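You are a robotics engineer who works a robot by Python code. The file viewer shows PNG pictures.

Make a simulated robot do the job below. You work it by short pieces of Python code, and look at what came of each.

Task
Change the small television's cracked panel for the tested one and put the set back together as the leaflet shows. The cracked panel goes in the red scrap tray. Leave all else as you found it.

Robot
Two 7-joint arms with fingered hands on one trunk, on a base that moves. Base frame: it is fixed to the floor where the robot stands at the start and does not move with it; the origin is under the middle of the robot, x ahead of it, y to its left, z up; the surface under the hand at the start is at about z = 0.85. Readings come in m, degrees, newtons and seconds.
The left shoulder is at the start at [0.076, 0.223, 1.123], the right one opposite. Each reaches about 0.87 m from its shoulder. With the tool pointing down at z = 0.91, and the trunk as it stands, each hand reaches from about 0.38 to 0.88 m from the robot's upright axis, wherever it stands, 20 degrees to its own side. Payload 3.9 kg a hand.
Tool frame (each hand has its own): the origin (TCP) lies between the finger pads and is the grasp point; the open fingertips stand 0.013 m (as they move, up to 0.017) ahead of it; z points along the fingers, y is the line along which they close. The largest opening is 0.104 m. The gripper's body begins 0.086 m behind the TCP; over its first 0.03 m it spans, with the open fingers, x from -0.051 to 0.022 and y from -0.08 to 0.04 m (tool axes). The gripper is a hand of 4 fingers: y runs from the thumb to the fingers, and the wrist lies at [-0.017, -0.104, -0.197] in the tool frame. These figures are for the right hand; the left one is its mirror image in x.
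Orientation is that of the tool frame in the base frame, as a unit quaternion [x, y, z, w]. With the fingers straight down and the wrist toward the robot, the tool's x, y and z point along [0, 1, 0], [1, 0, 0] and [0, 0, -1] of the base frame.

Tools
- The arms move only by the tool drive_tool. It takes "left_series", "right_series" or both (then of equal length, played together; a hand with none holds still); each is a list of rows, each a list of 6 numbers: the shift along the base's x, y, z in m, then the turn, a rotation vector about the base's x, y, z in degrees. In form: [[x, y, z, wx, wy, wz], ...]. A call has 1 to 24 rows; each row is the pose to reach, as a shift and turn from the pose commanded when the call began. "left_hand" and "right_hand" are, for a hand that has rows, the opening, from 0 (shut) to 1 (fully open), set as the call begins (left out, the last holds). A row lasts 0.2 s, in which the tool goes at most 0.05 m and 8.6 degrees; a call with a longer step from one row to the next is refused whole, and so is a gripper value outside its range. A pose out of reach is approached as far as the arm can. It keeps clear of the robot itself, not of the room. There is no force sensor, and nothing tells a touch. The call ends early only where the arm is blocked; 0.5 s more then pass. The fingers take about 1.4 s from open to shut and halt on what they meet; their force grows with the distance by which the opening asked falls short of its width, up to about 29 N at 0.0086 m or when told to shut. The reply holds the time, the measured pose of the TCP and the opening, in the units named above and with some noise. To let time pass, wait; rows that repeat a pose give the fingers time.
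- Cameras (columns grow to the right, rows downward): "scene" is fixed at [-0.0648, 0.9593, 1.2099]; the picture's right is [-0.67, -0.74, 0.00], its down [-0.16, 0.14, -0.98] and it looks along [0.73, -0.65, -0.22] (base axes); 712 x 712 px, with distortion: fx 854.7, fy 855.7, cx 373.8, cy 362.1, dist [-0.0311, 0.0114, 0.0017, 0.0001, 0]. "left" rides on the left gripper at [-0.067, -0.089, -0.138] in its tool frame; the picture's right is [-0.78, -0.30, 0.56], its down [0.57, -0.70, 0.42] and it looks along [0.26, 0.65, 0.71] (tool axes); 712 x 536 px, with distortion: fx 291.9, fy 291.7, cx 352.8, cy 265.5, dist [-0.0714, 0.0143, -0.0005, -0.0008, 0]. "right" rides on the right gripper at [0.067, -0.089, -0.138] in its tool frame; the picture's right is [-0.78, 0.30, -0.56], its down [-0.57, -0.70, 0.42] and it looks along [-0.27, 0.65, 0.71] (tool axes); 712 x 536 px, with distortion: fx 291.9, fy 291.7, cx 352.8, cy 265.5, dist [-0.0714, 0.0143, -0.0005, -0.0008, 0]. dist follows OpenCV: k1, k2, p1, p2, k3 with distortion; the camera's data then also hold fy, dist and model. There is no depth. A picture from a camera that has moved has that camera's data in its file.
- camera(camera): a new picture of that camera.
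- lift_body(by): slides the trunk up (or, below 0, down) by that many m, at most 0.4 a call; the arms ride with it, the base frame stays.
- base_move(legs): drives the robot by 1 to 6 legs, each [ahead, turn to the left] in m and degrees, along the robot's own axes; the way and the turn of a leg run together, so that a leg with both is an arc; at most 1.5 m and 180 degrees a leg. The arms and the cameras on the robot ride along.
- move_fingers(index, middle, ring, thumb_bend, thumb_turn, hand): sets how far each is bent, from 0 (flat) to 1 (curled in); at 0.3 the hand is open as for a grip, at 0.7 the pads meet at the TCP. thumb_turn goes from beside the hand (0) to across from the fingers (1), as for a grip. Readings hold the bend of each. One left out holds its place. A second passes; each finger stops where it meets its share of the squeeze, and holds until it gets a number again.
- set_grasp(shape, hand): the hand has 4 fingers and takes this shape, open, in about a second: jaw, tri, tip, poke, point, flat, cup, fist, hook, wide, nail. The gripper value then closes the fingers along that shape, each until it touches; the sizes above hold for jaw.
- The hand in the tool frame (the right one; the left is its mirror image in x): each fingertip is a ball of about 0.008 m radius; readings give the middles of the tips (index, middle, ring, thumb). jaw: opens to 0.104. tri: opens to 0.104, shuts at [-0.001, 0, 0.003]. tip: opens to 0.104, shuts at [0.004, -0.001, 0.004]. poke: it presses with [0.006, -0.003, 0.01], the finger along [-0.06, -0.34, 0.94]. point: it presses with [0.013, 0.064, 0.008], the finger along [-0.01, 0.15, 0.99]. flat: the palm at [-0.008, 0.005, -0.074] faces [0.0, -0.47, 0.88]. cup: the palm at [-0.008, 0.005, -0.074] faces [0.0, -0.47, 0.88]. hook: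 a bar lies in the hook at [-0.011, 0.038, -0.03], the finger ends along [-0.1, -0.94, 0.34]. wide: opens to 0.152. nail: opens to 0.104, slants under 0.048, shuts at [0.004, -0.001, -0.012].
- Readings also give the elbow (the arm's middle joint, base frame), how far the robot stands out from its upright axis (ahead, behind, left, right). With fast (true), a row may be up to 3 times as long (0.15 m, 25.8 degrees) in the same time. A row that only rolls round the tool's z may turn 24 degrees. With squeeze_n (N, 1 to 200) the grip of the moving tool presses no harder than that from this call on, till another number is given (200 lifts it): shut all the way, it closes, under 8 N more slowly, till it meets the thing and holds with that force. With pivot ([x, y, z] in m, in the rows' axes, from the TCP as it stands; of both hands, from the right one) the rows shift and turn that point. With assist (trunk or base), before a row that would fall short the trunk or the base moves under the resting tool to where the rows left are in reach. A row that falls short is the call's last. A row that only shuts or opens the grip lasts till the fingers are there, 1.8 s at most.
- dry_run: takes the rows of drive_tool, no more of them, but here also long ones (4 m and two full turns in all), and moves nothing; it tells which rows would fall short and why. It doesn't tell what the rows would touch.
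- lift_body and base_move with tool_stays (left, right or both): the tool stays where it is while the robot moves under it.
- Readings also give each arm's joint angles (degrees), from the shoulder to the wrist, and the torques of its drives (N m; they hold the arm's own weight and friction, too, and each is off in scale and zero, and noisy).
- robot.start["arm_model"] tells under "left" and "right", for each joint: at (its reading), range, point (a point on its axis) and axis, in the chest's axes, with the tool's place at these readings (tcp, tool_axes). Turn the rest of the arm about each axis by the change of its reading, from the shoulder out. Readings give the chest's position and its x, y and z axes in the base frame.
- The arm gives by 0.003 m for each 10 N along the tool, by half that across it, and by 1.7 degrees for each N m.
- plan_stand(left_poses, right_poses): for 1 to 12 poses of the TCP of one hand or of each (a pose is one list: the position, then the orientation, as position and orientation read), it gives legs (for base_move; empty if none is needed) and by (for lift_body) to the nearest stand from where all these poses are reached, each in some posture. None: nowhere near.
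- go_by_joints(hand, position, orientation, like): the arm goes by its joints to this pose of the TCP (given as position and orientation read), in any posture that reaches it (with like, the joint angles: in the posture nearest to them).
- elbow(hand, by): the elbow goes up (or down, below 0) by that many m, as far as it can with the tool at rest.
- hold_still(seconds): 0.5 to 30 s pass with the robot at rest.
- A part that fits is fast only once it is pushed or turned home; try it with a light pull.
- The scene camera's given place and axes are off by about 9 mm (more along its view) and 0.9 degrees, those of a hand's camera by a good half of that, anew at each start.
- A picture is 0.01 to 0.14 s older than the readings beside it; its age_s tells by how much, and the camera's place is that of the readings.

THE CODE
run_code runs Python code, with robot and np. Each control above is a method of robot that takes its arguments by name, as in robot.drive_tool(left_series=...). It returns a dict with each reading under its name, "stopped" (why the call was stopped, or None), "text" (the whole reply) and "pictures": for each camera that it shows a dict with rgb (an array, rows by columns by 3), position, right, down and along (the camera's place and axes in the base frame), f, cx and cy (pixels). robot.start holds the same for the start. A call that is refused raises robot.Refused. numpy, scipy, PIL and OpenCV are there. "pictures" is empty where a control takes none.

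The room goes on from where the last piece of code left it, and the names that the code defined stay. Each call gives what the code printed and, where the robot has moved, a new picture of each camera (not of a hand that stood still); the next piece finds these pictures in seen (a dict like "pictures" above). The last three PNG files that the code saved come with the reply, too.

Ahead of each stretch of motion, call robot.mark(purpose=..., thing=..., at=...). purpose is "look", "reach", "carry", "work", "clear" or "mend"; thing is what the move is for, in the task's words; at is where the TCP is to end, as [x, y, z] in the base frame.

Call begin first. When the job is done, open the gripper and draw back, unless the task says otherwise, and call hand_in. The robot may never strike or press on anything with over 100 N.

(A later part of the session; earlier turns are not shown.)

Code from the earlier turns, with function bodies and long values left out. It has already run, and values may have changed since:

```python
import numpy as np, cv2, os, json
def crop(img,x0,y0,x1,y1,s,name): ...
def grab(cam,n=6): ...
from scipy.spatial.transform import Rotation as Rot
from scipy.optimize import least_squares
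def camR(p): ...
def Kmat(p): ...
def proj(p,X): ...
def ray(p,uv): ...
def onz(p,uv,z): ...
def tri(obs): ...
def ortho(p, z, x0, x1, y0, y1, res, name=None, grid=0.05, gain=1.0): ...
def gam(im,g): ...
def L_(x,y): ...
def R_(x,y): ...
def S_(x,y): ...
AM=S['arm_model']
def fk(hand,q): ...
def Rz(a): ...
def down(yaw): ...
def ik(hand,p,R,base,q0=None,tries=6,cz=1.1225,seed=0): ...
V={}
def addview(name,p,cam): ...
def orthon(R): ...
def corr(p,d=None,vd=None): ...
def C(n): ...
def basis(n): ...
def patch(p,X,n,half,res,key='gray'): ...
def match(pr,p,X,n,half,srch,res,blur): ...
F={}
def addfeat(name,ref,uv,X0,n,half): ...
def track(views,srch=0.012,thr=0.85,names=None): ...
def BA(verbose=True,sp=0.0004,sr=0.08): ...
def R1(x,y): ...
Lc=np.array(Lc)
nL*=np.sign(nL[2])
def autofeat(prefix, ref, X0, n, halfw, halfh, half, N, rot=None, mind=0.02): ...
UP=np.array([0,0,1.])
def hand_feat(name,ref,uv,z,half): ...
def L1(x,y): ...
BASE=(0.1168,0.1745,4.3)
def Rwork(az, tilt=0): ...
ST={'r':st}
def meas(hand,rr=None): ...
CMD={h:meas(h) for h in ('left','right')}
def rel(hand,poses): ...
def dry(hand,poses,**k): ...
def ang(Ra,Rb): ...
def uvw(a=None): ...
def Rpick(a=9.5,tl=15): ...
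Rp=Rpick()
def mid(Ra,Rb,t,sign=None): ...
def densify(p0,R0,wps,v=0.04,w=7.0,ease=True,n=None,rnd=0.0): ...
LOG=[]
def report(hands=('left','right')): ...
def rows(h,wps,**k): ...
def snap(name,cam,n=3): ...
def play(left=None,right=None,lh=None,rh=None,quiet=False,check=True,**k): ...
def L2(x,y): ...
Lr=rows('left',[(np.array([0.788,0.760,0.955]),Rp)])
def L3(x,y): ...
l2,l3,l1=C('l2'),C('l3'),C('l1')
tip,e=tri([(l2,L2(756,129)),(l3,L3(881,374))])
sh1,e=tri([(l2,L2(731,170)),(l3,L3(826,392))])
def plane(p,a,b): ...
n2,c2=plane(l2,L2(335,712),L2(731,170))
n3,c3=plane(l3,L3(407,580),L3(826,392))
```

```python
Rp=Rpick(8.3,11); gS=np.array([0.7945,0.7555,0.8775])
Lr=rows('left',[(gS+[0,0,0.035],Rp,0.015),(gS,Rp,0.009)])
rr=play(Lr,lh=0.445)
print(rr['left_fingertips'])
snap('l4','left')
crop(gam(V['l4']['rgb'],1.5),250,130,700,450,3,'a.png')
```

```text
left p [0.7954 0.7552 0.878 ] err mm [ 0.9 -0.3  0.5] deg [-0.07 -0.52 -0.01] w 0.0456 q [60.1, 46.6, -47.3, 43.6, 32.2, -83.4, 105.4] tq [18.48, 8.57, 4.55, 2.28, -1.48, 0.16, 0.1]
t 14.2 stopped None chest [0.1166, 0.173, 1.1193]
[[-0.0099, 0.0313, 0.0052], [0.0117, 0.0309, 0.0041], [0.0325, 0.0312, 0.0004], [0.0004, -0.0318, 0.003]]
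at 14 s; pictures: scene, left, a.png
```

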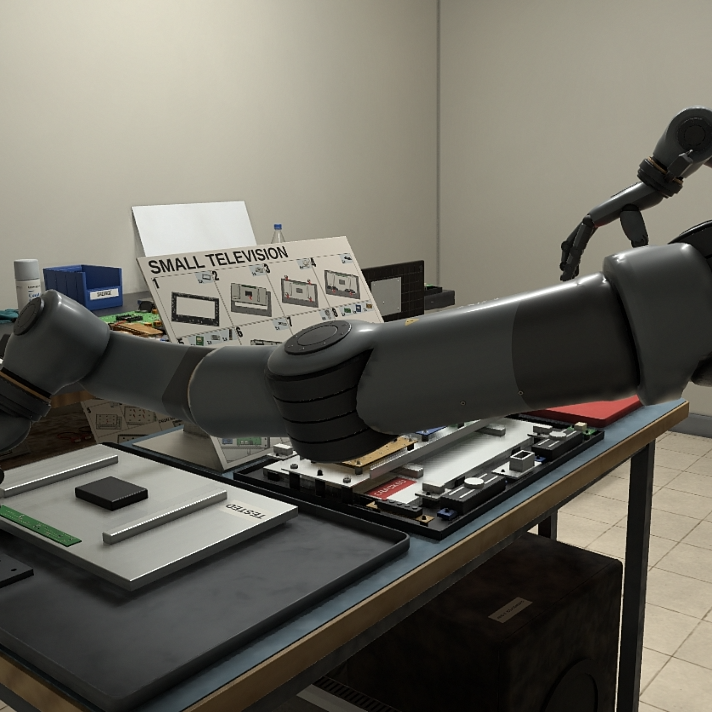

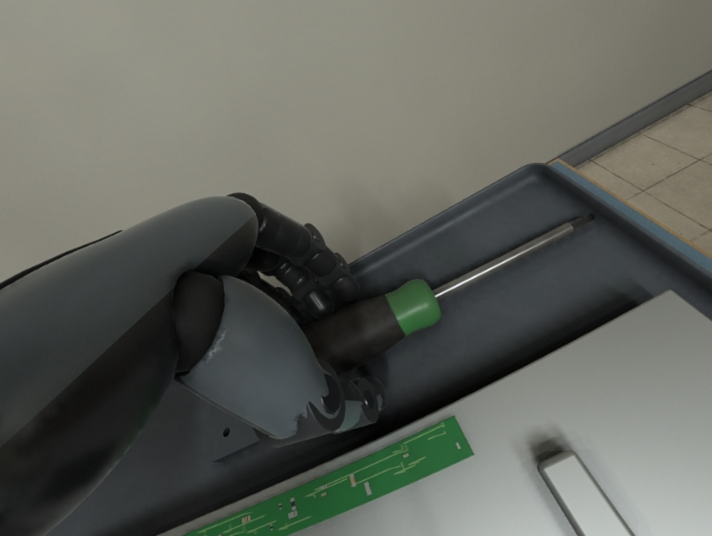

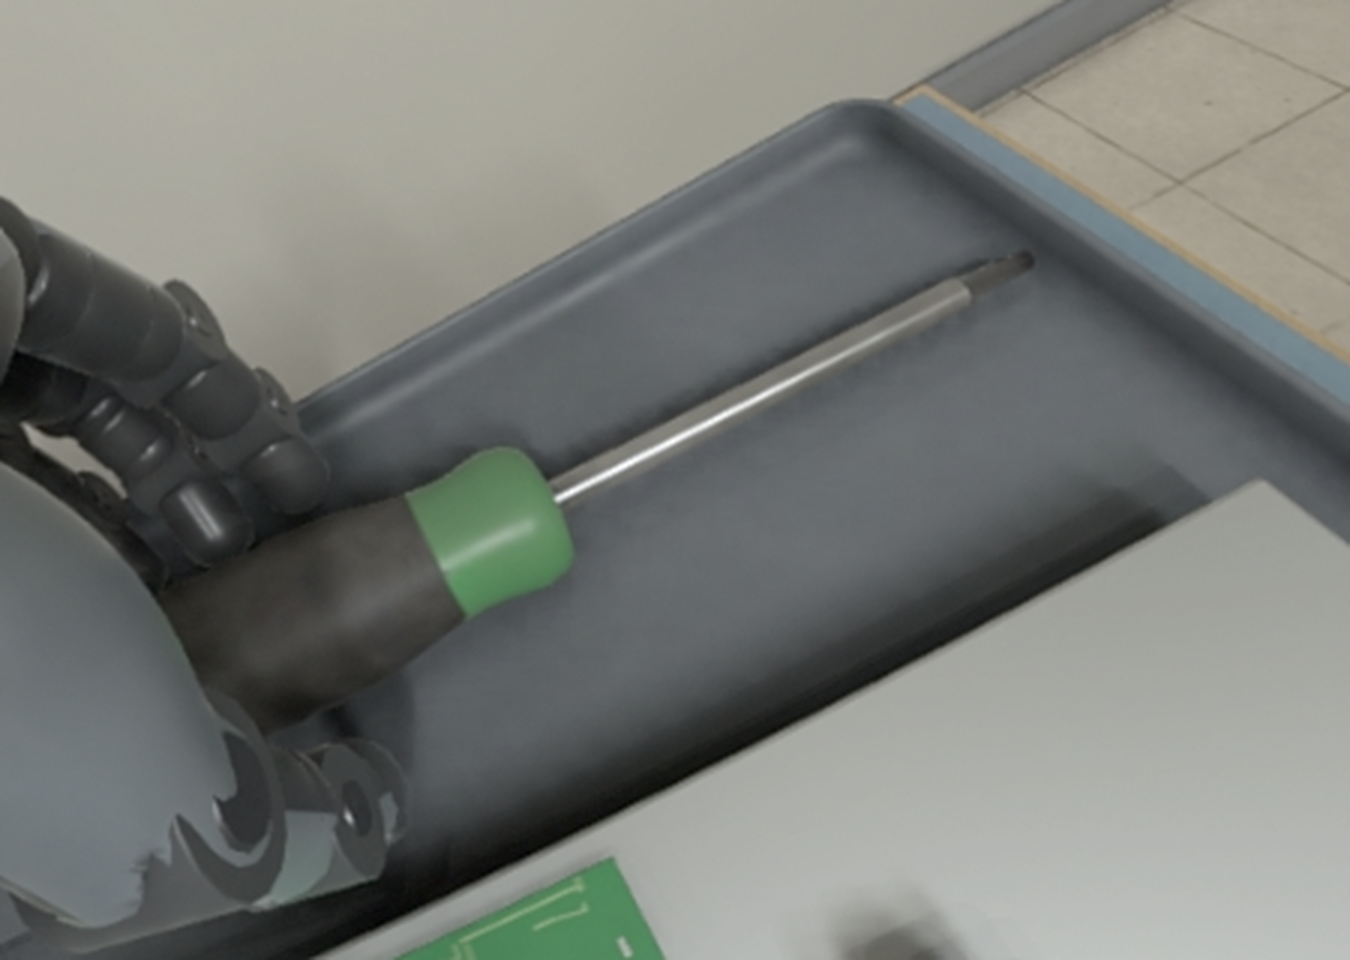

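```python
def L4(x,y): return np.array([250+x/3-.5,130+y/3-.5])
print(track(['l4'],0.005,0.8)); BA(False)
l2,l3,l4=C('l2'),C('l3'),C('l4')
tipW,e=tri([(l2,L2(756,129)),(l3,L3(879,373)),(l4,L4(1031,260))]); print('tip',tipW,e)
sh1W,e=tri([(l2,L2(731,170)),(l3,L3(826,392)),(l4,L4(965,291))]); print('sh1',sh1W,e)
bandW,e=tri([(l2,L2(503,484)),(l3,L3(407,580)),(C('l1'),L1(362,442)),(l4,L4(436,554))]); print('band',bandW,e)
report()
rr=play([CMD['left']],lh=0.0)
print(rr['left_fingertips'],rr['left_bend'])
snap('l5','left')
crop(gam(V['l5']['rgb'],1.5),250,130,700,450,3,'a.png')
```

```text
{'l4': 6}
tip [0.95100267 0.78118185 0.8650678 ] [array([0.5, 0.6]), array([ 0.1, -0.6]), array([-0.6, -0.9])]
sh1 [0.93829868 0.78069368 0.86305569] [array([-0.2, -0.1]), array([0.4, 0.2]), array([-0.3,  0.1])]
band [0.82577731 0.76036003 0.87750132] [array([0.3, 0.3]), array([0.2, 0.4]), array([-0.2,  0.1]), array([-0.2, -0.7])]
left p [0.7954 0.7552 0.878 ] err mm [ 0.9 -0.3  0.5] deg [-0.07 -0.52 -0.01] w 0.0456 q [60.1, 46.6, -47.3, 43.6, 32.2, -83.4, 105.4] tq [18.48, 8.57, 4.55, 2.28, -1.48, 0.16, 0.1]
right p [ 0.604  -0.1006  1.0694] err mm [-1.7  0.  -0.9] deg [-0.09  0.07 -0.  ] w 0.1039 q [5.1, 85.9, 22.8, 112.3, -88.4, 80.5, -172.1] tq [9.07, 12.23, 8.58, -1.36, 0.49, -0.67, 0.02]
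t 14.2 stopped None chest [0.1166, 0.173, 1.1193]
left p [0.7953 0.7556 0.8782] err mm [0.8 0.1 0.7] deg [-0.07 -0.52 -0.01] w 0.0251 q [60.2, 46.6, -47.3, 43.6, 32.2, -83.4, 105.4] tq [18.89, 8.79, 4.66, 2.69, -1.43, 0.08, 0.06]
t 15.5 stopped None chest [0.1166, 0.1729, 1.1193]
[[-0.0099, 0.02, 0.004], [0.0111, 0.02, 0.004], [0.0313, 0.016, 0.0014], [0.0003, -0.0218, 0.0024]] [0.61, 0.6, 0.64, 0.6, 1.0]
at 15 s; pictures: scene, left, a.png
```

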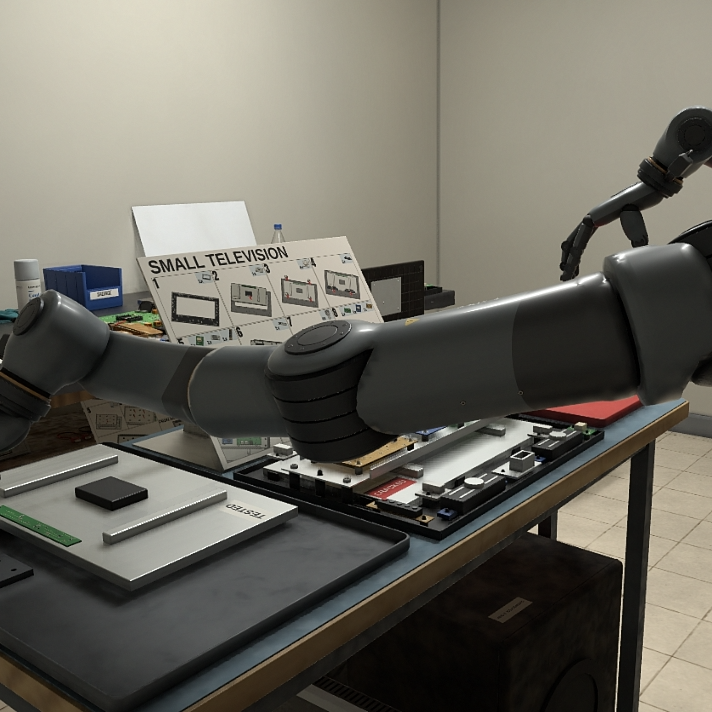

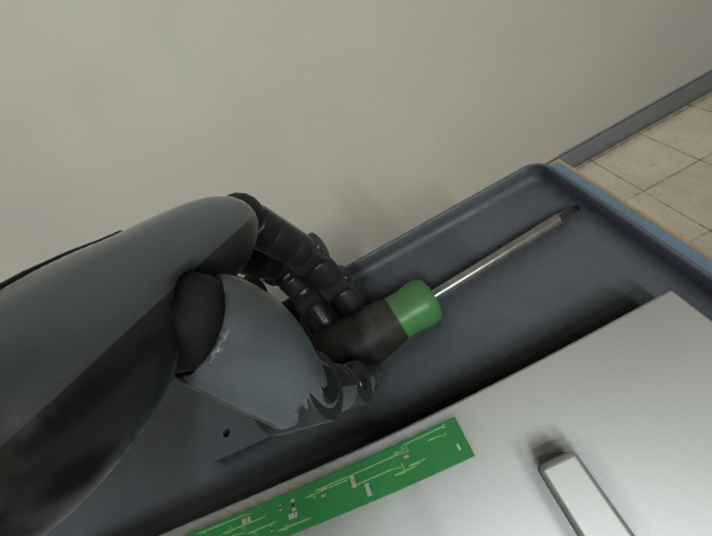

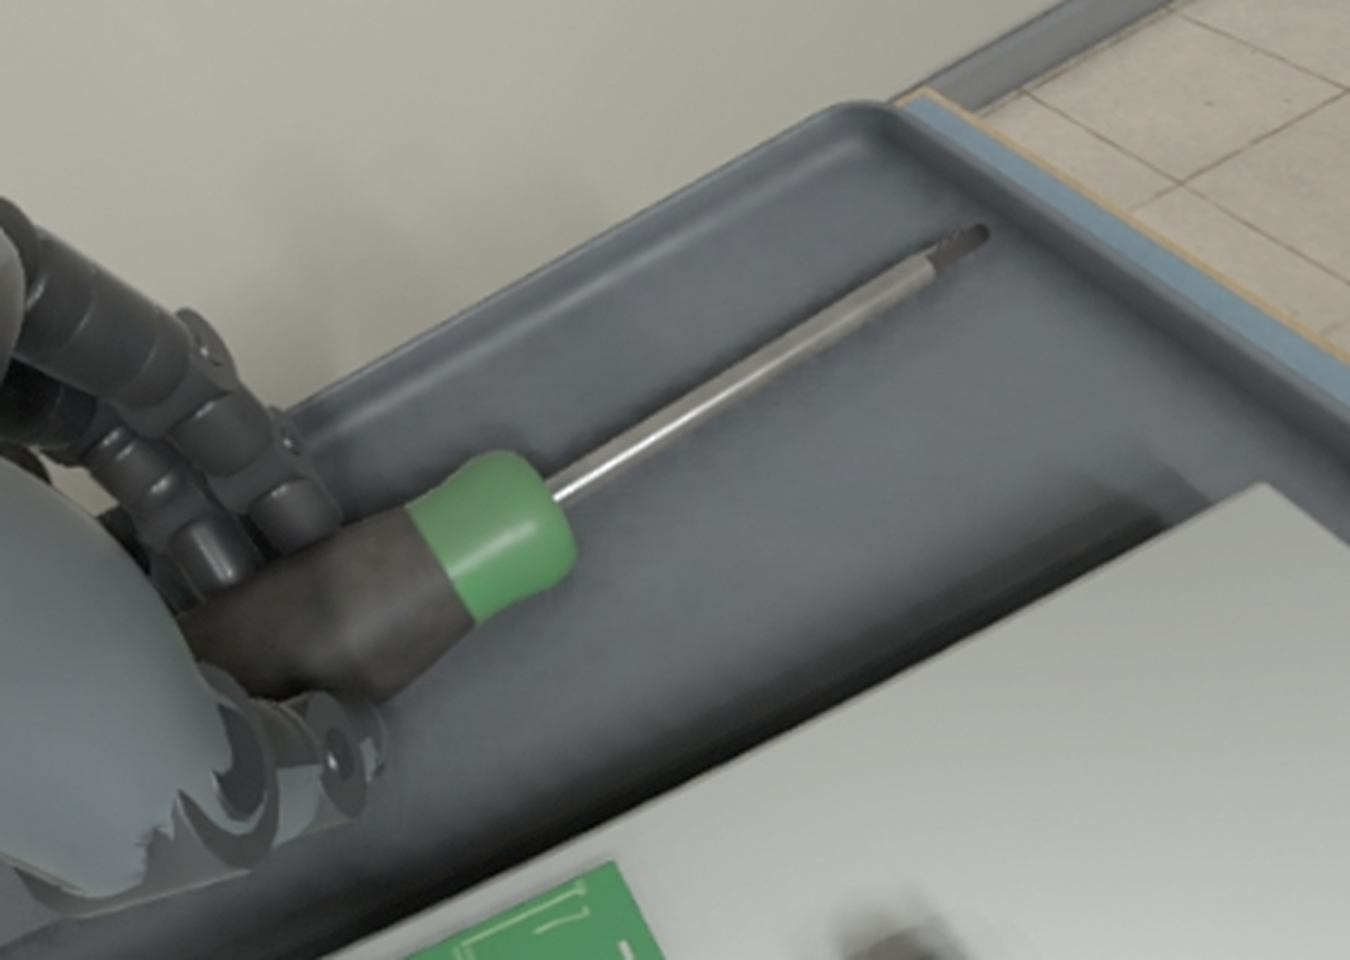

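```python
l5=C('l5'); p5,R5=meas('left')
tw=onz(l5,L4(986,233),0.865); bw=onz(l5,L4(441,563),0.8775)
TIP=R5.T@(tw-p5); BND=R5.T@(bw-p5); DAX=(TIP-BND)/np.linalg.norm(TIP-BND)
print(tw,bw,np.linalg.norm(tw-bw),np.linalg.norm(tipW-bandW)); print('tip',TIP,'band',BND,'axis',DAX,'at x=0',TIP+DAX*(-TIP[0]/DAX[0]))
def Rdrv(az,d=None):
    d=DAX if d is None else d
    zt=np.array([0,0,1.]); h=zt-d*(zt@d); h/=np.linalg.norm(h)
    Mt=np.c_[d,h,np.cross(d,h)]; hw=np.array([np.cos(np.radians(az)),np.sin(np.radians(az)),0]); dw=np.array([0,0,-1.])
    return np.c_[dw,hw,np.cross(dw,hw)]@Mt.T
def drv(tip,az):
    R=Rdrv(az); return (np.array(tip,float)-R@TIP,R)
SC={k:F['scr'+k]['X'].copy() for k in ('LN','LF','RN','RF')}
def ikc(hand,p,R,base,q0,cz):
    Rb=Rz(base[2]); pl=Rb.T@(np.array(p)-np.array([base[0],base[1],cz])); Rl=Rb.T@R
    rg=np.array(AM[hand]['range']); lo,hi=rg[:,0]+2,rg[:,1]-2; q0=np.clip(q0,lo+.1,hi-.1); mid_=(lo+hi)/2
    def f(q):
        a,b,_=fk(hand,q); return np.r_[(a-pl)*100,Rot.from_matrix(b@Rl.T).as_rotvec()*20,(q-q0)*3e-4,((q-mid_)/(hi-lo)*2)**3*0.01]
    s_=least_squares(f,q0,bounds=(lo,hi),max_nfev=30); return np.linalg.norm(s_.fun[:6]),s_.x
e,qw=ik('left',*drv(SC['LN'],10),BASE,q0=[20,60,20,100,60,-40,-60],tries=1); print(e,qw)
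for cz in (1.12,1.22,1.32):
    out=[]
    for k,X in list(SC.items())+[('hold',F['h4']['X'])]:
        a0={'LN':10,'LF':10,'RN':-10,'RF':-10,'hold':40}[k]
        e,q0=ikc('left',*drv(X,a0),BASE,qw,cz); lim=[]
        for sg in(-1,1):
            q=q0; a=a0
            while abs(a-a0)<170:
                e,q2=ikc('left',*drv(X,a+sg*10),BASE,q,cz)
                if e>0.05: break
                q=q2;a+=sg*10
            lim.append(a)
        out.append((k,lim))
    print(cz,out)
```

```text
[0.94822108 0.79001671 0.865     ] [0.82604452 0.75761545 0.8775    ] 0.12701655486652172 0.12755206863766566
tip [-0.15052023  0.01204636  0.04406987] band [-0.0299563  -0.00243572  0.00681649] axis [-0.94919854  0.11401719  0.29329544] at x=0 [ 0.         -0.00603405 -0.00243979]
3.1639085894384937 [  22.15237914  -20.            4.56744171  141.           14.80297597
 -101.62298661 -108.48711115]
1.12 [('LN', [10, 10]), ('LF', [-70, 140]), ('RN', [-90, 60]), ('RF', [-70, 60]), ('hold', [-10, 130])]
1.22 [('LN', [10, 10]), ('LF', [-70, 140]), ('RN', [-80, 60]), ('RF', [-70, 50]), ('hold', [-10, 130])]
1.32 [('LN', [-70, 130]), ('LF', [-60, 130]), ('RN', [-70, 50]), ('RF', [-60, 40]), ('hold', [0, 120])]
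at 15 s; pictures: none, as the robot has not moved
```

```python
for cz in (1.20,1.23,1.25,1.27,1.29):
    out=[]
    for k,X in list(SC.items())+[('hold',F['h4']['X'])]:
        a0={'LN':-40,'LF':-30,'RN':-10,'RF':-10,'hold':40}[k]
        e,q0=ikc('left',*drv(X+[0,0,0.008],a0),BASE,qw,cz); lim=[]; qm=0
        for sg in(-1,1):
            q=q0; a=a0
            while abs(a-a0)<190:
                e,q2=ikc('left',*drv(X+[0,0,0.008],a+sg*10),BASE,q,cz)
                if e>0.05: break
                q=q2;a+=sg*10; qm=max(qm,q[3])
            lim.append(a)
        out.append((k,lim,int(qm)))
    print(cz,out)
```

```text
1.2 [('LN', [-80, -10], 141), ('LF', [-70, 140], 132), ('RN', [-90, 60], 103), ('RF', [-70, 50], 89), ('hold', [-10, 130], 100)]
1.23 [('LN', [-80, -10], 140), ('LF', [-70, 140], 130), ('RN', [-80, 60], 102), ('RF', [-70, 50], 88), ('hold', [-10, 130], 99)]
1.25 [('LN', [-80, 0], 141), ('LF', [-70, 140], 129), ('RN', [-80, 60], 101), ('RF', [-60, 50], 86), ('hold', [-10, 130], 98)]
1.27 [('LN', [-80, 130], 141), ('LF', [-70, 140], 127), ('RN', [-80, 50], 99), ('RF', [-60, 50], 85), ('hold', [0, 130], 96)]
1.29 [('LN', [-80, 130], 140), ('LF', [-70, 140], 125), ('RN', [-80, 50], 98), ('RF', [-60, 50], 83), ('hold', [0, 130], 94)]
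at 15 s; pictures: none, as the robot has not moved
```

```python
robot.mark(purpose="carry",thing="screwdriver",at=[0.795,0.756,1.038])
rr=robot.lift_body(by=0.16); ST['r']=rr
CMD['left']=(CMD['left'][0]+[0,0,0.16],CMD['left'][1]); CMD['right']=meas('right')
report(); print(rr['left_fingertips'])
snap('l6','left')
crop(gam(V['l6']['rgb'],1.5),250,130,700,450,3,'a.png')
Rw=Rdrv(-50); ax=np.array([1,0,-1.]); p1,_=drv(SC['LN']+[0,0,0.03],-50)
for az in (-50,-20,10,40):
    p1,Rw=drv(SC['LN']+[0,0,0.03],az)
    seq=[((CMD['left'][0]+p1)/2+[0,0,0.05],mid(Rp,Rw,0.5,ax)),(p1+[0,0,0.03],Rw),(p1,Rw)]
    print(az,ang(Rp,Rw),dry('left',seq).split('\n')[0])
p1,Rw=drv(SC['LN']+[0,0,0.03],-50)
seq=[((CMD['left'][0]+p1)/2+[0,0,0.05],mid(Rp,Rw,0.5,ax)),(p1+[0,0,0.03],Rw),(p1,Rw)]
print(dry('left',seq+[drv(SC['LN'],a) for a in range(-60,141,10)]))
```

```text
left p [0.7962 0.7556 1.0368] err mm [ 1.7  0.1 -0.7] deg [-0.23 -0.06  0.09] w 0.0216 q [60.7, 46.5, -48.8, 42.7, 33.4, -82.8, 105.5] tq [19.92, 9.62, 4.87, 2.39, -1.6, 0.08, 0.07]
right p [ 0.6046 -0.1     1.2291] err mm [0. 0. 0.] deg [0. 0. 0.] w 0.1039 q [5.1, 85.1, 22.6, 112.6, -89.1, 80.6, -172.0] tq [9.69, 11.86, 9.01, -2.6, 0.57, -0.57, -0.02]
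t 17.9 stopped None chest [0.1172, 0.1754, 1.282]
[[-0.0089, 0.0193, 0.0041], [0.0111, 0.02, 0.004], [0.0313, 0.0154, -0.0001], [0.0, -0.0211, 0.0032]]
-50 132.06382781285006 left hand would fall short: row 2, 3 (row 2: joint 5, 7 at its end (1 is at the shoulder); short by 0.022 m and 26.0 degrees; another posture of the arm reaches the last pose; with assist the robot looks for a place from which the rows are in reach)
-20 153.27742509325668 left hand would fall short: row 2, 3 (row 2: joint 5, 7 at its end (1 is at the shoulder); short by 0.044 m and 52.0 degrees; another posture of the arm reaches the last pose; with assist the robot looks for a place from which the rows are in reach)
10 175.3916050673167 left hand would fall short: row 2, 3 (row 2: joint 3, 7 at its end (1 is at the shoulder); short by 0.09 m and 115.0 degrees; another posture of the arm reaches the last pose; with assist the robot looks for a place from which the rows are in reach)
40 162.34959602005202 every row is in reach
left hand would fall short: row 2, 3, 4, 5, 6, 7, 8, 9, 10, 11, 12 (row 2: joint 5, 7 at its end (1 is at the shoulder); short by 0.022 m and 26.0 degrees; another posture of the arm reaches the last pose; with assist the robot looks for a place from which the rows are in reach)
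left fingertips at the last pose, as now bent (base frame): [[0.632, 0.405, 1.036], [0.63, 0.411, 1.055], [0.627, 0.41, 1.075], [0.605, 0.377, 1.049]]
at 18 s; pictures: scene, right, left, a.png
```

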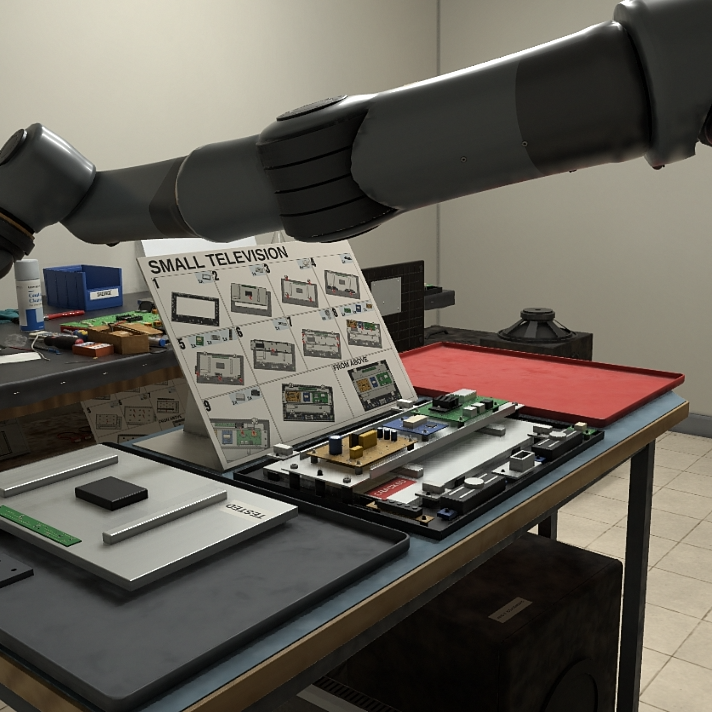

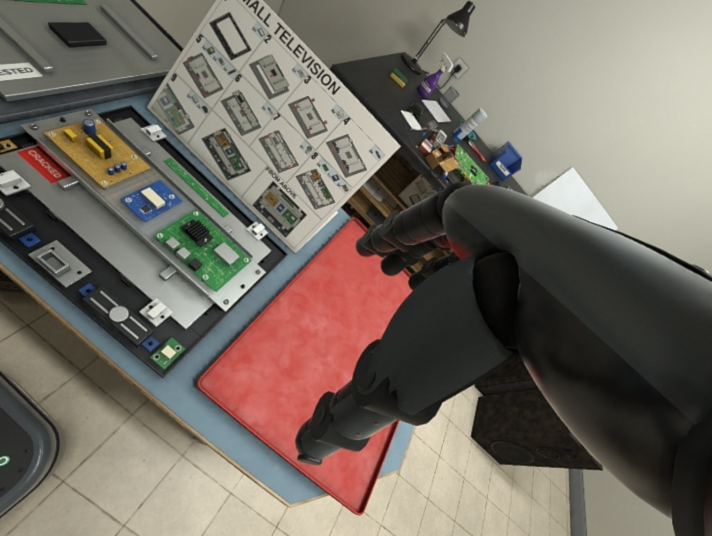

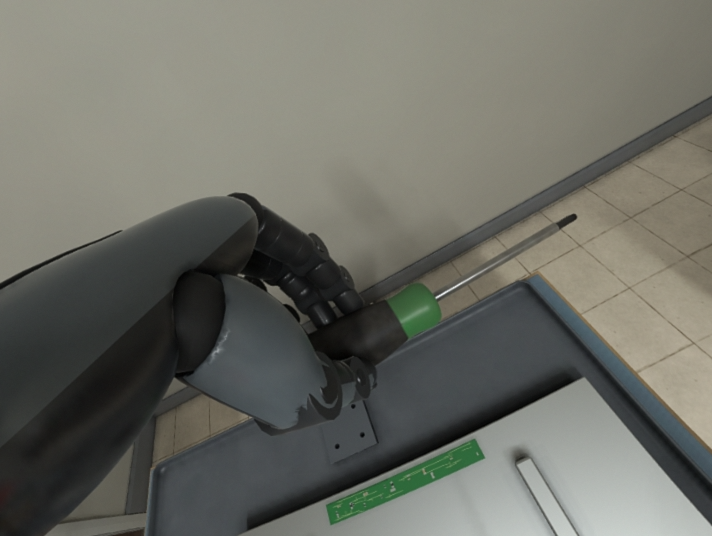

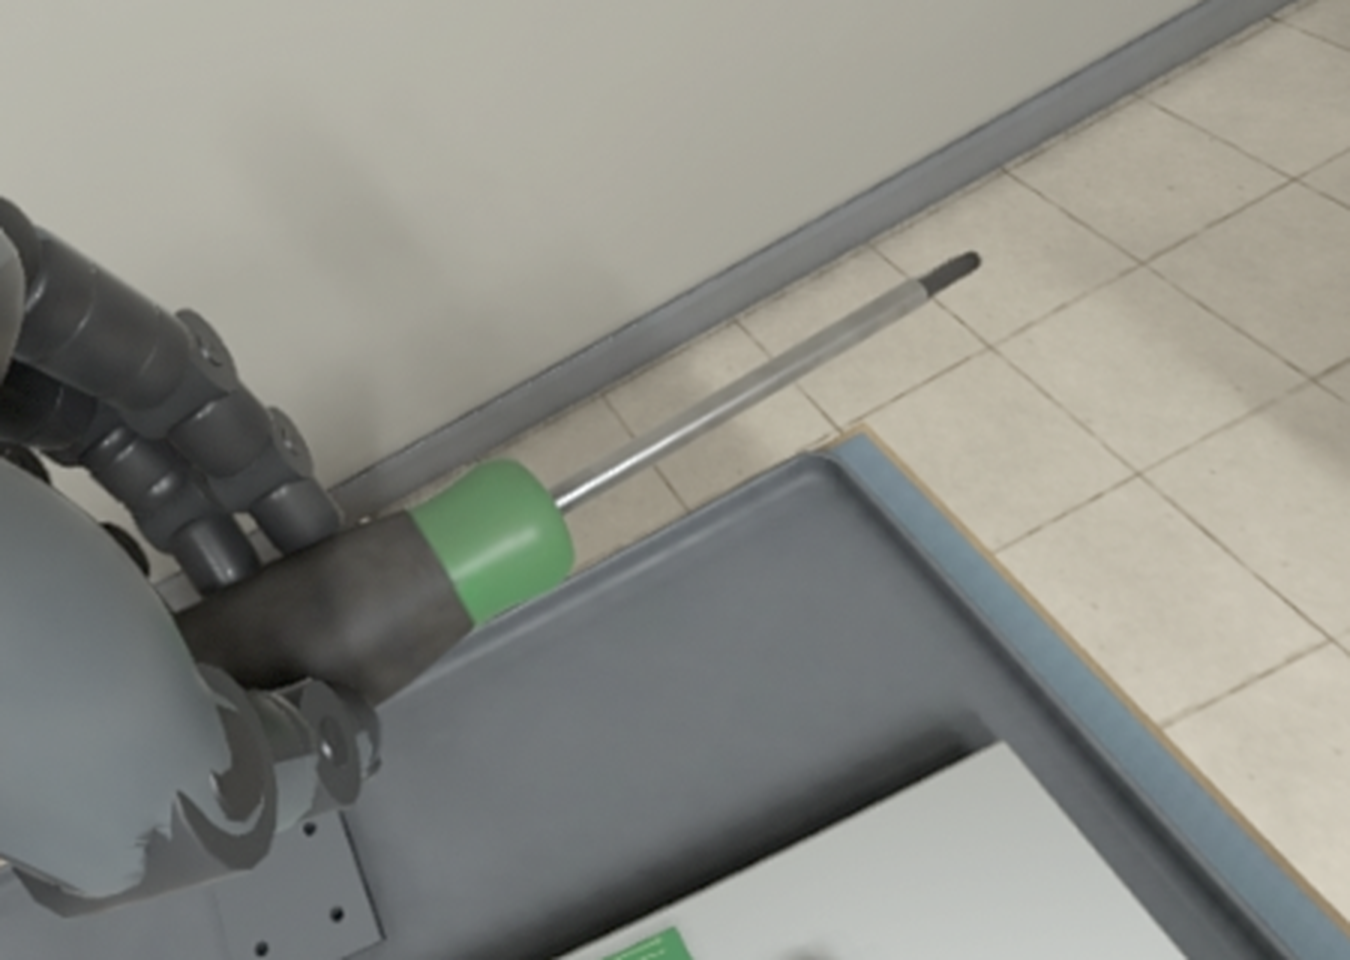

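```python
CZ=1.282
def simq(hand,poses,q0=None):
    q=np.array(q0 if q0 is not None else ST['r'][hand+'_joint angles'],float); out=[]
    for p,R in poses:
        e,q=ikc(hand,p,R,BASE,q,CZ); out.append((round(e,2),np.round(q).astype(int).tolist()))
    return out
p1,Rw=drv(SC['LN']+[0,0,0.03],40)
seq=[((CMD['left'][0]+p1)/2+[0,0,0.05],mid(Rp,Rw,0.5,ax)),(p1+[0,0,0.03],Rw),(p1,Rw)]
o=simq('left',densify(*CMD['left'],seq,v=0.1,w=20)); 
for x in o: print(x)
for rg in (range(30,-91,-15),range(55,141,15)):
    for a,x in zip(rg,simq('left',[drv(SC['LN'],a) for a in rg],o[-1][1])): print(a,x)
    print(dry('left',seq+[drv(SC['LN'],a) for a in rg]).split('\n')[0])
```

```text
(np.float64(0.0), [54, 50, -46, 59, 26, -89, 103])
(np.float64(0.0), [46, 54, -44, 78, 15, -94, 95])
(np.float64(0.0), [41, 55, -45, 92, 5, -96, 84])
(np.float64(0.0), [37, 57, -46, 104, -4, -96, 72])
(np.float64(0.0), [33, 59, -48, 113, -12, -93, 59])
(np.float64(0.0), [29, 61, -50, 121, -19, -88, 46])
(np.float64(0.0), [27, 62, -53, 128, -23, -82, 32])
(np.float64(0.0), [26, 64, -56, 134, -23, -76, 17])
(np.float64(0.0), [23, 62, -55, 139, -20, -72, 0])
(np.float64(0.0), [20, 61, -57, 136, -25, -69, 1])
30 (np.float64(0.0), [15, 68, -56, 134, -30, -51, 6])
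15 (np.float64(0.0), [10, 79, -50, 131, -37, -27, 15])
0 (np.float64(0.0), [-2, 75, -31, 124, -45, 1, 17])
-15 (np.float64(0.0), [-1, 75, -28, 118, -32, 22, 1])
-30 (np.float64(0.0), [7, 76, -34, 108, -28, 41, -4])
-45 (np.float64(0.0), [21, 75, -45, 97, -25, 60, -10])
-60 (np.float64(0.0), [36, 72, -57, 85, -25, 77, -15])
-75 (np.float64(0.0), [49, 65, -69, 72, -26, 94, -21])
-90 (np.float64(0.0), [63, 57, -86, 58, -24, 108, -32])
left hand would fall short: row 5, 6, 7, 8, 9, 10 (row 5: joint 3, 7 at its end (1 is at the shoulder); short by 0.002 m and 128.0 degrees; another posture of the arm reaches the last pose; with assist the robot looks for a place from which the rows are in reach)
55 (np.float64(0.0), [19, 44, -58, 126, -33, -83, -1])
70 (np.float64(0.0), [19, 29, -54, 116, -40, -95, -4])
85 (np.float64(0.0), [20, 15, -48, 104, -49, -103, -5])
100 (np.float64(0.0), [23, 4, -41, 90, -57, -109, -3])
115 (np.float64(0.0), [27, -7, -29, 76, -66, -113, 0])
130 (np.float64(0.0), [34, -20, -7, 62, -83, -113, 6])
every row is in reach
at 18 s; pictures: scene
```

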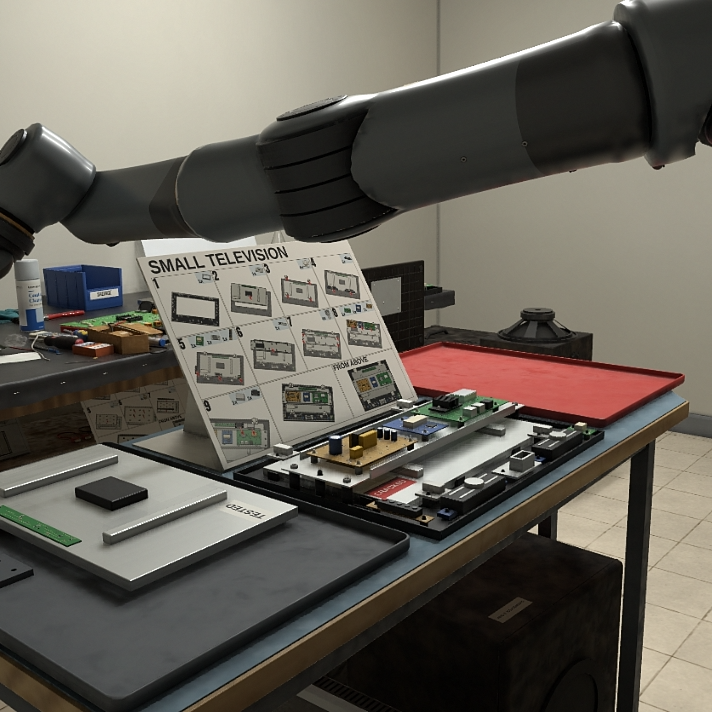

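```python
def rel(hand,poses):
    p0,R0=CMD[hand]; out=[]; prev=np.zeros(3)
    for p,R in poses:
        rv=Rot.from_matrix(R@R0.T).as_rotvec(); n=np.linalg.norm(rv)
        if n>1e-6:
            alt=rv/n*(n-2*np.pi)
            if np.linalg.norm(alt-prev)<np.linalg.norm(rv-prev): rv=alt
        prev=rv; out.append([float(a) for a in np.r_[np.array(p)-p0,np.degrees(rv)]])
    return out
# tip in the hand after the sag: on the camera ray, at the same distance from the grip
def cam_in_tool(v):
    p=C(v); pt,Rt=V[v]['tcp']; q=dict(p); q['position']=Rt.T@(p['position']-pt)
    for k in('right','down','along'): q[k]=Rt.T@p[k]
    return q
ct=cam_in_tool('l6'); piv=TIP+DAX*(-TIP[0]/DAX[0]); Lg=np.linalg.norm(TIP-piv)
d=ray(ct,L4(978,259))[0]; ts=np.linspace(0.1,0.3,2001); e=np.abs(np.linalg.norm(ct['position']+ts[:,None]*d-piv,axis=1)-Lg)
TIP=ct['position']+ts[e.argmin()]*d; DAX=(TIP-piv)/np.linalg.norm(TIP-piv); print(TIP,DAX)
p1,Rw=drv(SC['LN']+[0,0,0.03],40)
seq=[((CMD['left'][0]+p1)/2+[0,0,0.06],mid(Rp,Rw,0.5,ax)),(p1,Rw)]
Lr=rows('left',seq,w=7.5,rnd=4)
for p,R in Lr[::3]: print(np.round(p,3),np.round(p+R@TIP,3),round(float((p+R@TIP-Lc[2])@nL),3))
print(len(Lr),dry('left',seq+[drv(SC['LN'],a) for a in range(25,-91,-15)]).split('\n')[0])
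robot.mark(purpose="carry",thing="screwdriver to the near left chassis screw",at=list(np.round(p1,3)))
rr=play(Lr)
print(rr['left_fingertips'])
snap('l7','left');snap('r7','right');snap('s7','scene')
```

```text
[-0.14841786  0.01149245  0.05060169] [-0.93590262  0.11051968  0.33447225]
[0.79  0.746 1.042] [0.943 0.773 1.018] -0.093
[0.767 0.695 1.064] [0.919 0.683 1.024] -0.057
[0.743 0.643 1.086] [0.881 0.601 1.023] -0.015
[0.72  0.591 1.101] [0.834 0.53  1.012] 0.03
[0.696 0.54  1.106] [0.779 0.473 0.99 ] 0.074
[0.673 0.488 1.101] [0.722 0.431 0.963] 0.115
[0.649 0.437 1.09 ] [0.669 0.403 0.937] 0.153
[0.627 0.388 1.079] [0.624 0.386 0.922] 0.186
23 every row is in reach
left p [0.6257 0.3821 1.0773] err mm [ 1.7  1.1 -0.3] deg [-0.17  0.02  0.06] w 0.0215 q [54.4, 75.6, -89.7, 138.5, -18.4, -71.5, 25.2] tq [10.21, 4.62, 7.21, 3.34, -1.39, -0.42, 0.1]
t 23.0 stopped None chest [0.117, 0.1739, 1.2826]
[[-0.0089, 0.0193, 0.0041], [0.0111, 0.02, 0.004], [0.0313, 0.0154, -0.0001], [-0.001, -0.021, 0.0034]]
at 23 s; pictures: scene, left
```

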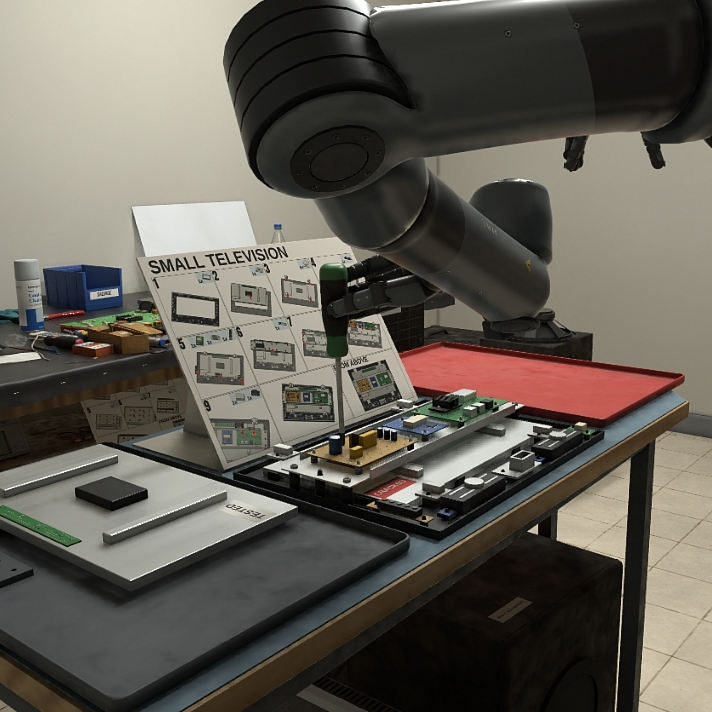

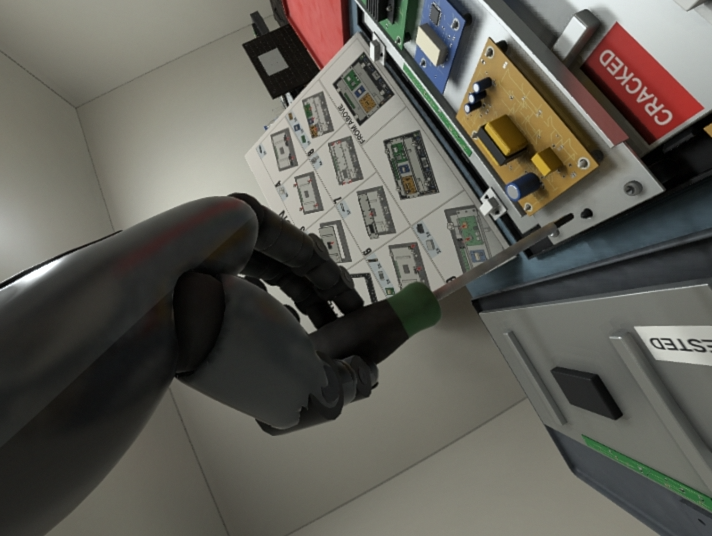

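```python
for it in range(3):
    print(track(['l7','r7','l6'],0.010 if it==0 else 0.004,0.85)); BA(it==2)
for k in ('scrLN','scrLF','dowL','h1','h4','crk1','tst1'): print(k,np.round(F[k]['X'],4),list(F[k]['obs']))
crop(gam(V['l7']['rgb'],1.3),500,140,680,280,7,'a.png')
crop(gam(V['s7']['rgb'],1.3),300,340,390,500,7,'b.png')
crop(gam(V['r7']['rgb'],1.3),0,60,140,180,8,'c.png')
```

```text
{'l7': 25, 'r7': 73, 'l6': 12}
{'l7': 50, 'r7': 72, 'l6': 12}
{'l7': 50, 'r7': 72, 'l6': 12}
scene [ -0.3  -7.2 -18.1] [ 0.16 -0.07 -0.9 ] sd [1.2 1.6 1. ] [0.09 0.07 0.09]
left [ 2.1 -6.  13.1] [ 0.02 -0.45  0.03] sd [0.7 0.5 0.7] [0.07 0.07 0.1 ]
right [1.3 1.1 8.7] [0.43 0.51 0.1 ] sd [0.8 0.9 1. ] [0.09 0.08 0.1 ]
s0 78 med px 0.05 
l0 85 med px 0.07 (array([-0. ,  0.2, -0.1]), array([ 0.02, -0.02,  0.02]))
r0 49 med px 0.07 (array([ 0.1,  0.1, -0.6]), array([-0.07,  0.07,  0.  ]))
l1 46 med px 0.07 (array([0.3, 0.2, 0.1]), array([ 0.04, -0.04, -0.05]))
r1 53 med px 0.04 (array([ 0.2,  0. , -0.2]), array([-0.03, -0.  ,  0.01]))
l2 13 med px 0.11 (array([-0.2,  0.4, -0. ]), array([ 0.05,  0.01, -0.08]))
r2 51 med px 0.05 (array([0.2, 0.1, 0.3]), array([ 0.06, -0.07, -0.01]))
l3 6 med px 0.18 (array([-0.1,  0.4, -0.3]), array([ 0.08, -0.  , -0.02]))
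l4 6 med px 0.16 (array([ 0.1, -0.3, -0.1]), array([-0.03, -0.01, -0.  ]))
l6 12 med px 0.16 (array([ 0.4, -0.7,  0.3]), array([-0.16, -0.04,  0.1 ]))
l7 50 med px 0.07 (array([-0.6, -0.2,  0.1]), array([0.01, 0.08, 0.04]))
r7 72 med px 0.06 (array([-0.5, -0.3,  0.6]), array([0.06, 0.03, 0.  ]))
scrLN [0.6189 0.3865 0.8846] ['l0', 's0', 'r1']
scrLF [0.6976 0.4008 0.8849] ['l0', 'r0', 's0', 'r1']
dowL [0.6581 0.3934 0.8845] ['l0', 'r0', 's0', 'r1']
h1 [0.702  0.7289 0.8613] ['l1', 'l2', 's0', 'l4', 'l6']
h4 [0.7266 0.7634 0.8613] ['l1', 'l2', 'l6']
crk1 [0.5989 0.3524 0.865 ] ['r1', 'l0', 'l1', 'r7', 'l7']
tst1 [0.6565 0.5081 0.8737] ['l1', 's0', 'l0', 'l7']
at 23 s; pictures: a.png, b.png, c.png
```

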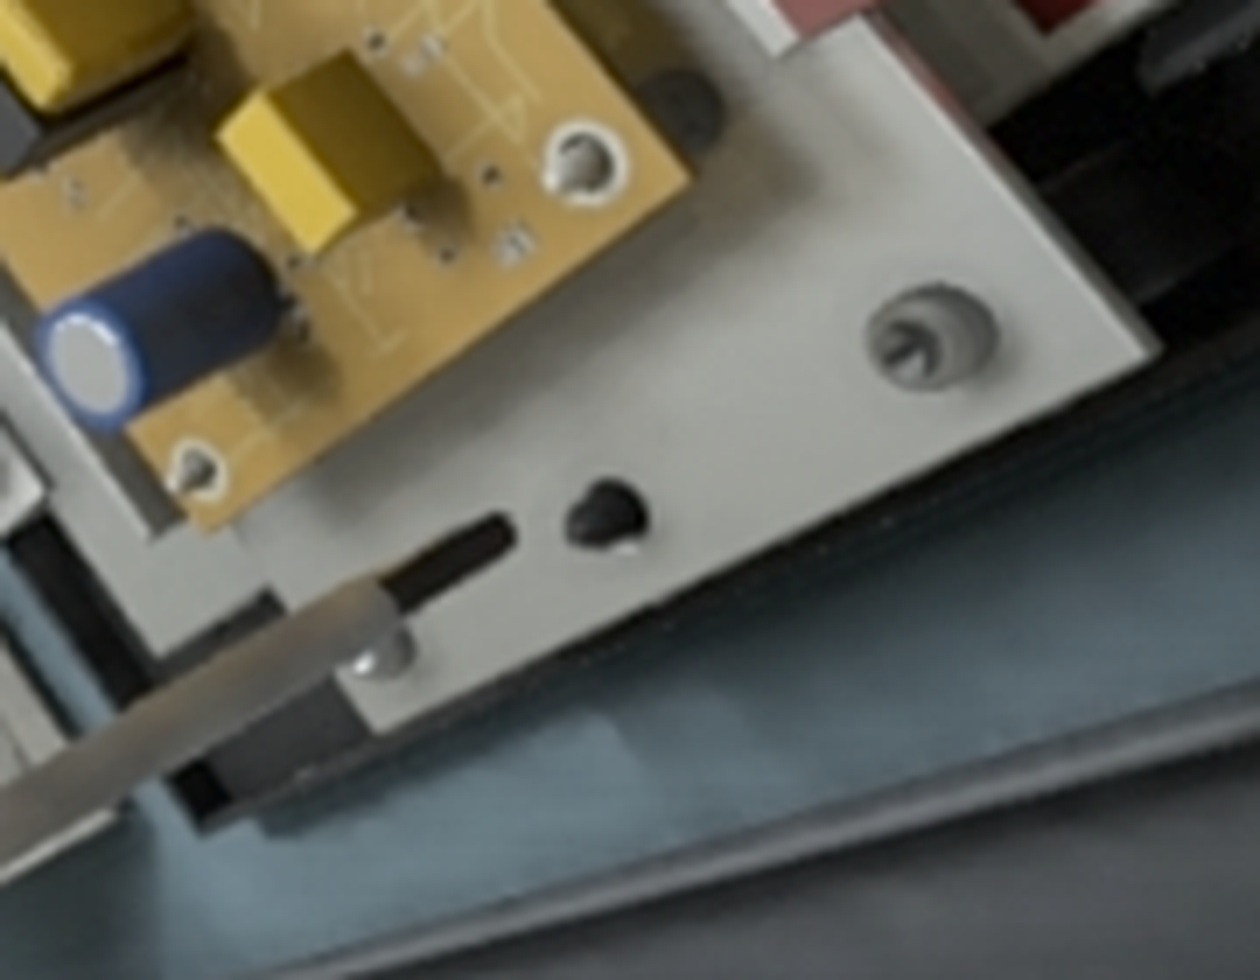

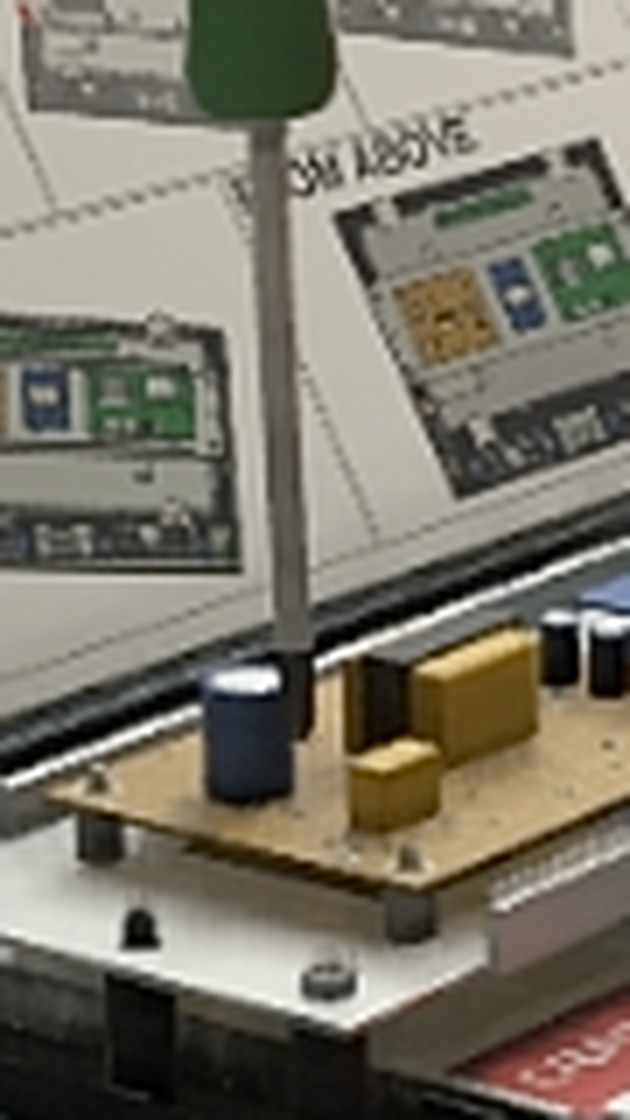

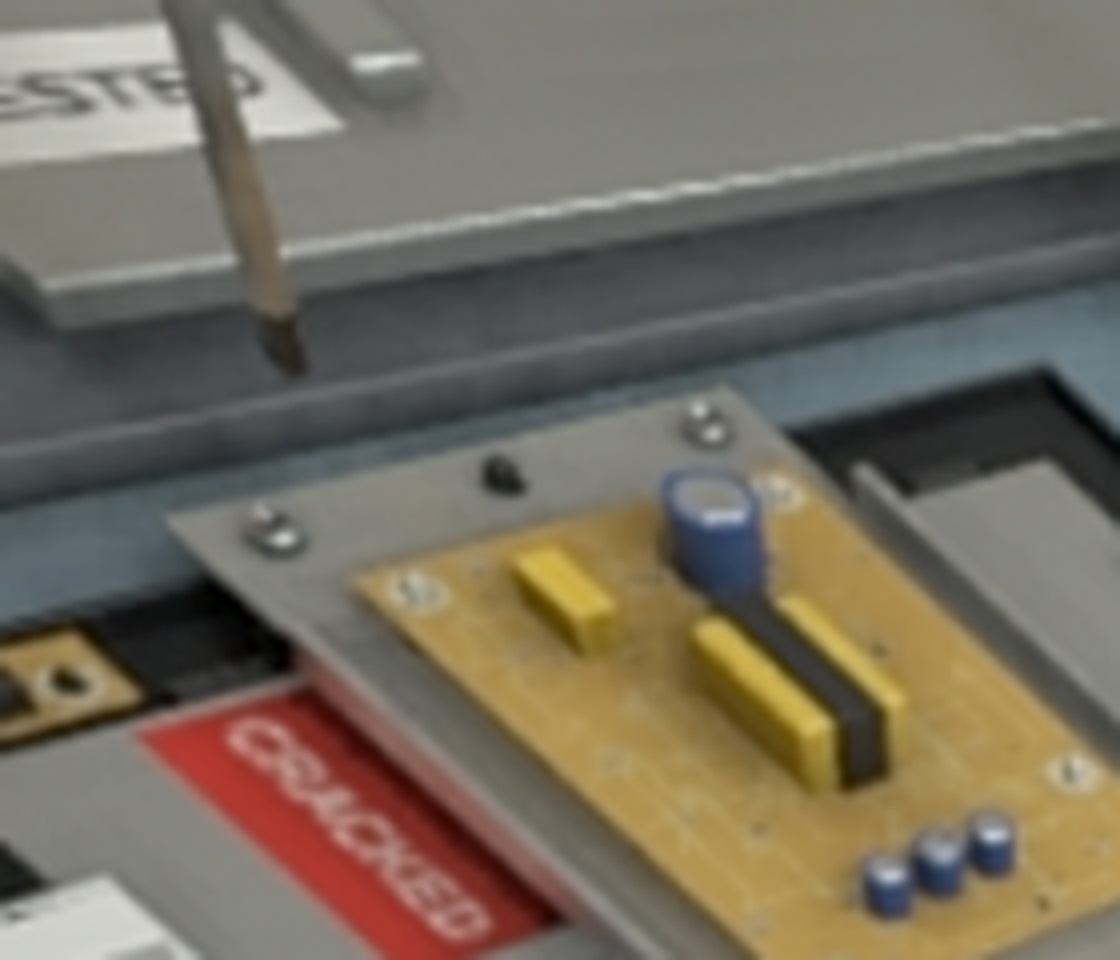

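```python
def Z(x0,y0,s): return lambda x,y: np.array([x0+x/s-.5,y0+y/s-.5])
a_,b_,c_=Z(500,140,7),Z(300,340,7),Z(0,60,8)
l7,s7,r7=C('l7'),C('s0'),C('r7')
tw,e=tri([(l7,a_(505,533)),(s7,b_(298,738)),(r7,c_(292,368))]); print('tip',tw,e)
sw,e=tri([(l7,a_(380,599)),(s7,b_(292,650)),(r7,c_(276,315))]); print('shaft end',sw,e)
F['scrLN']['obs'].update({'l7':a_(908,348),'s0':b_(329,972),'r7':c_(272,524)}); F['scrLN']['obs'].pop('l0')
print('screw',tri([(C(v),uv) for v,uv in F['scrLN']['obs'].items()]))
crop(gam(V['l7']['rgb'],1.6),370,190,600,370,5,'a.png')
crop(gam(V['s7']['rgb'],1.8),290,250,400,450,6,'b.png')
```

```text
tip [0.62774612 0.38448558 0.92178376] [array([-0.6,  0.6]), array([-0.2, -0.1]), array([-0.2,  0.4])]
shaft end [0.62818481 0.38387123 0.93532294] [array([-0.7,  0.3]), array([0.6, 0.7]), array([ 0.1, -0.5])]
screw (array([0.61882742, 0.3865087 , 0.885205  ]), [array([-0.1, -0.2]), array([-0.2, -0.1]), array([ 0.2, -0. ]), array([0.1, 0.2])])
at 23 s; pictures: a.png, b.png
```

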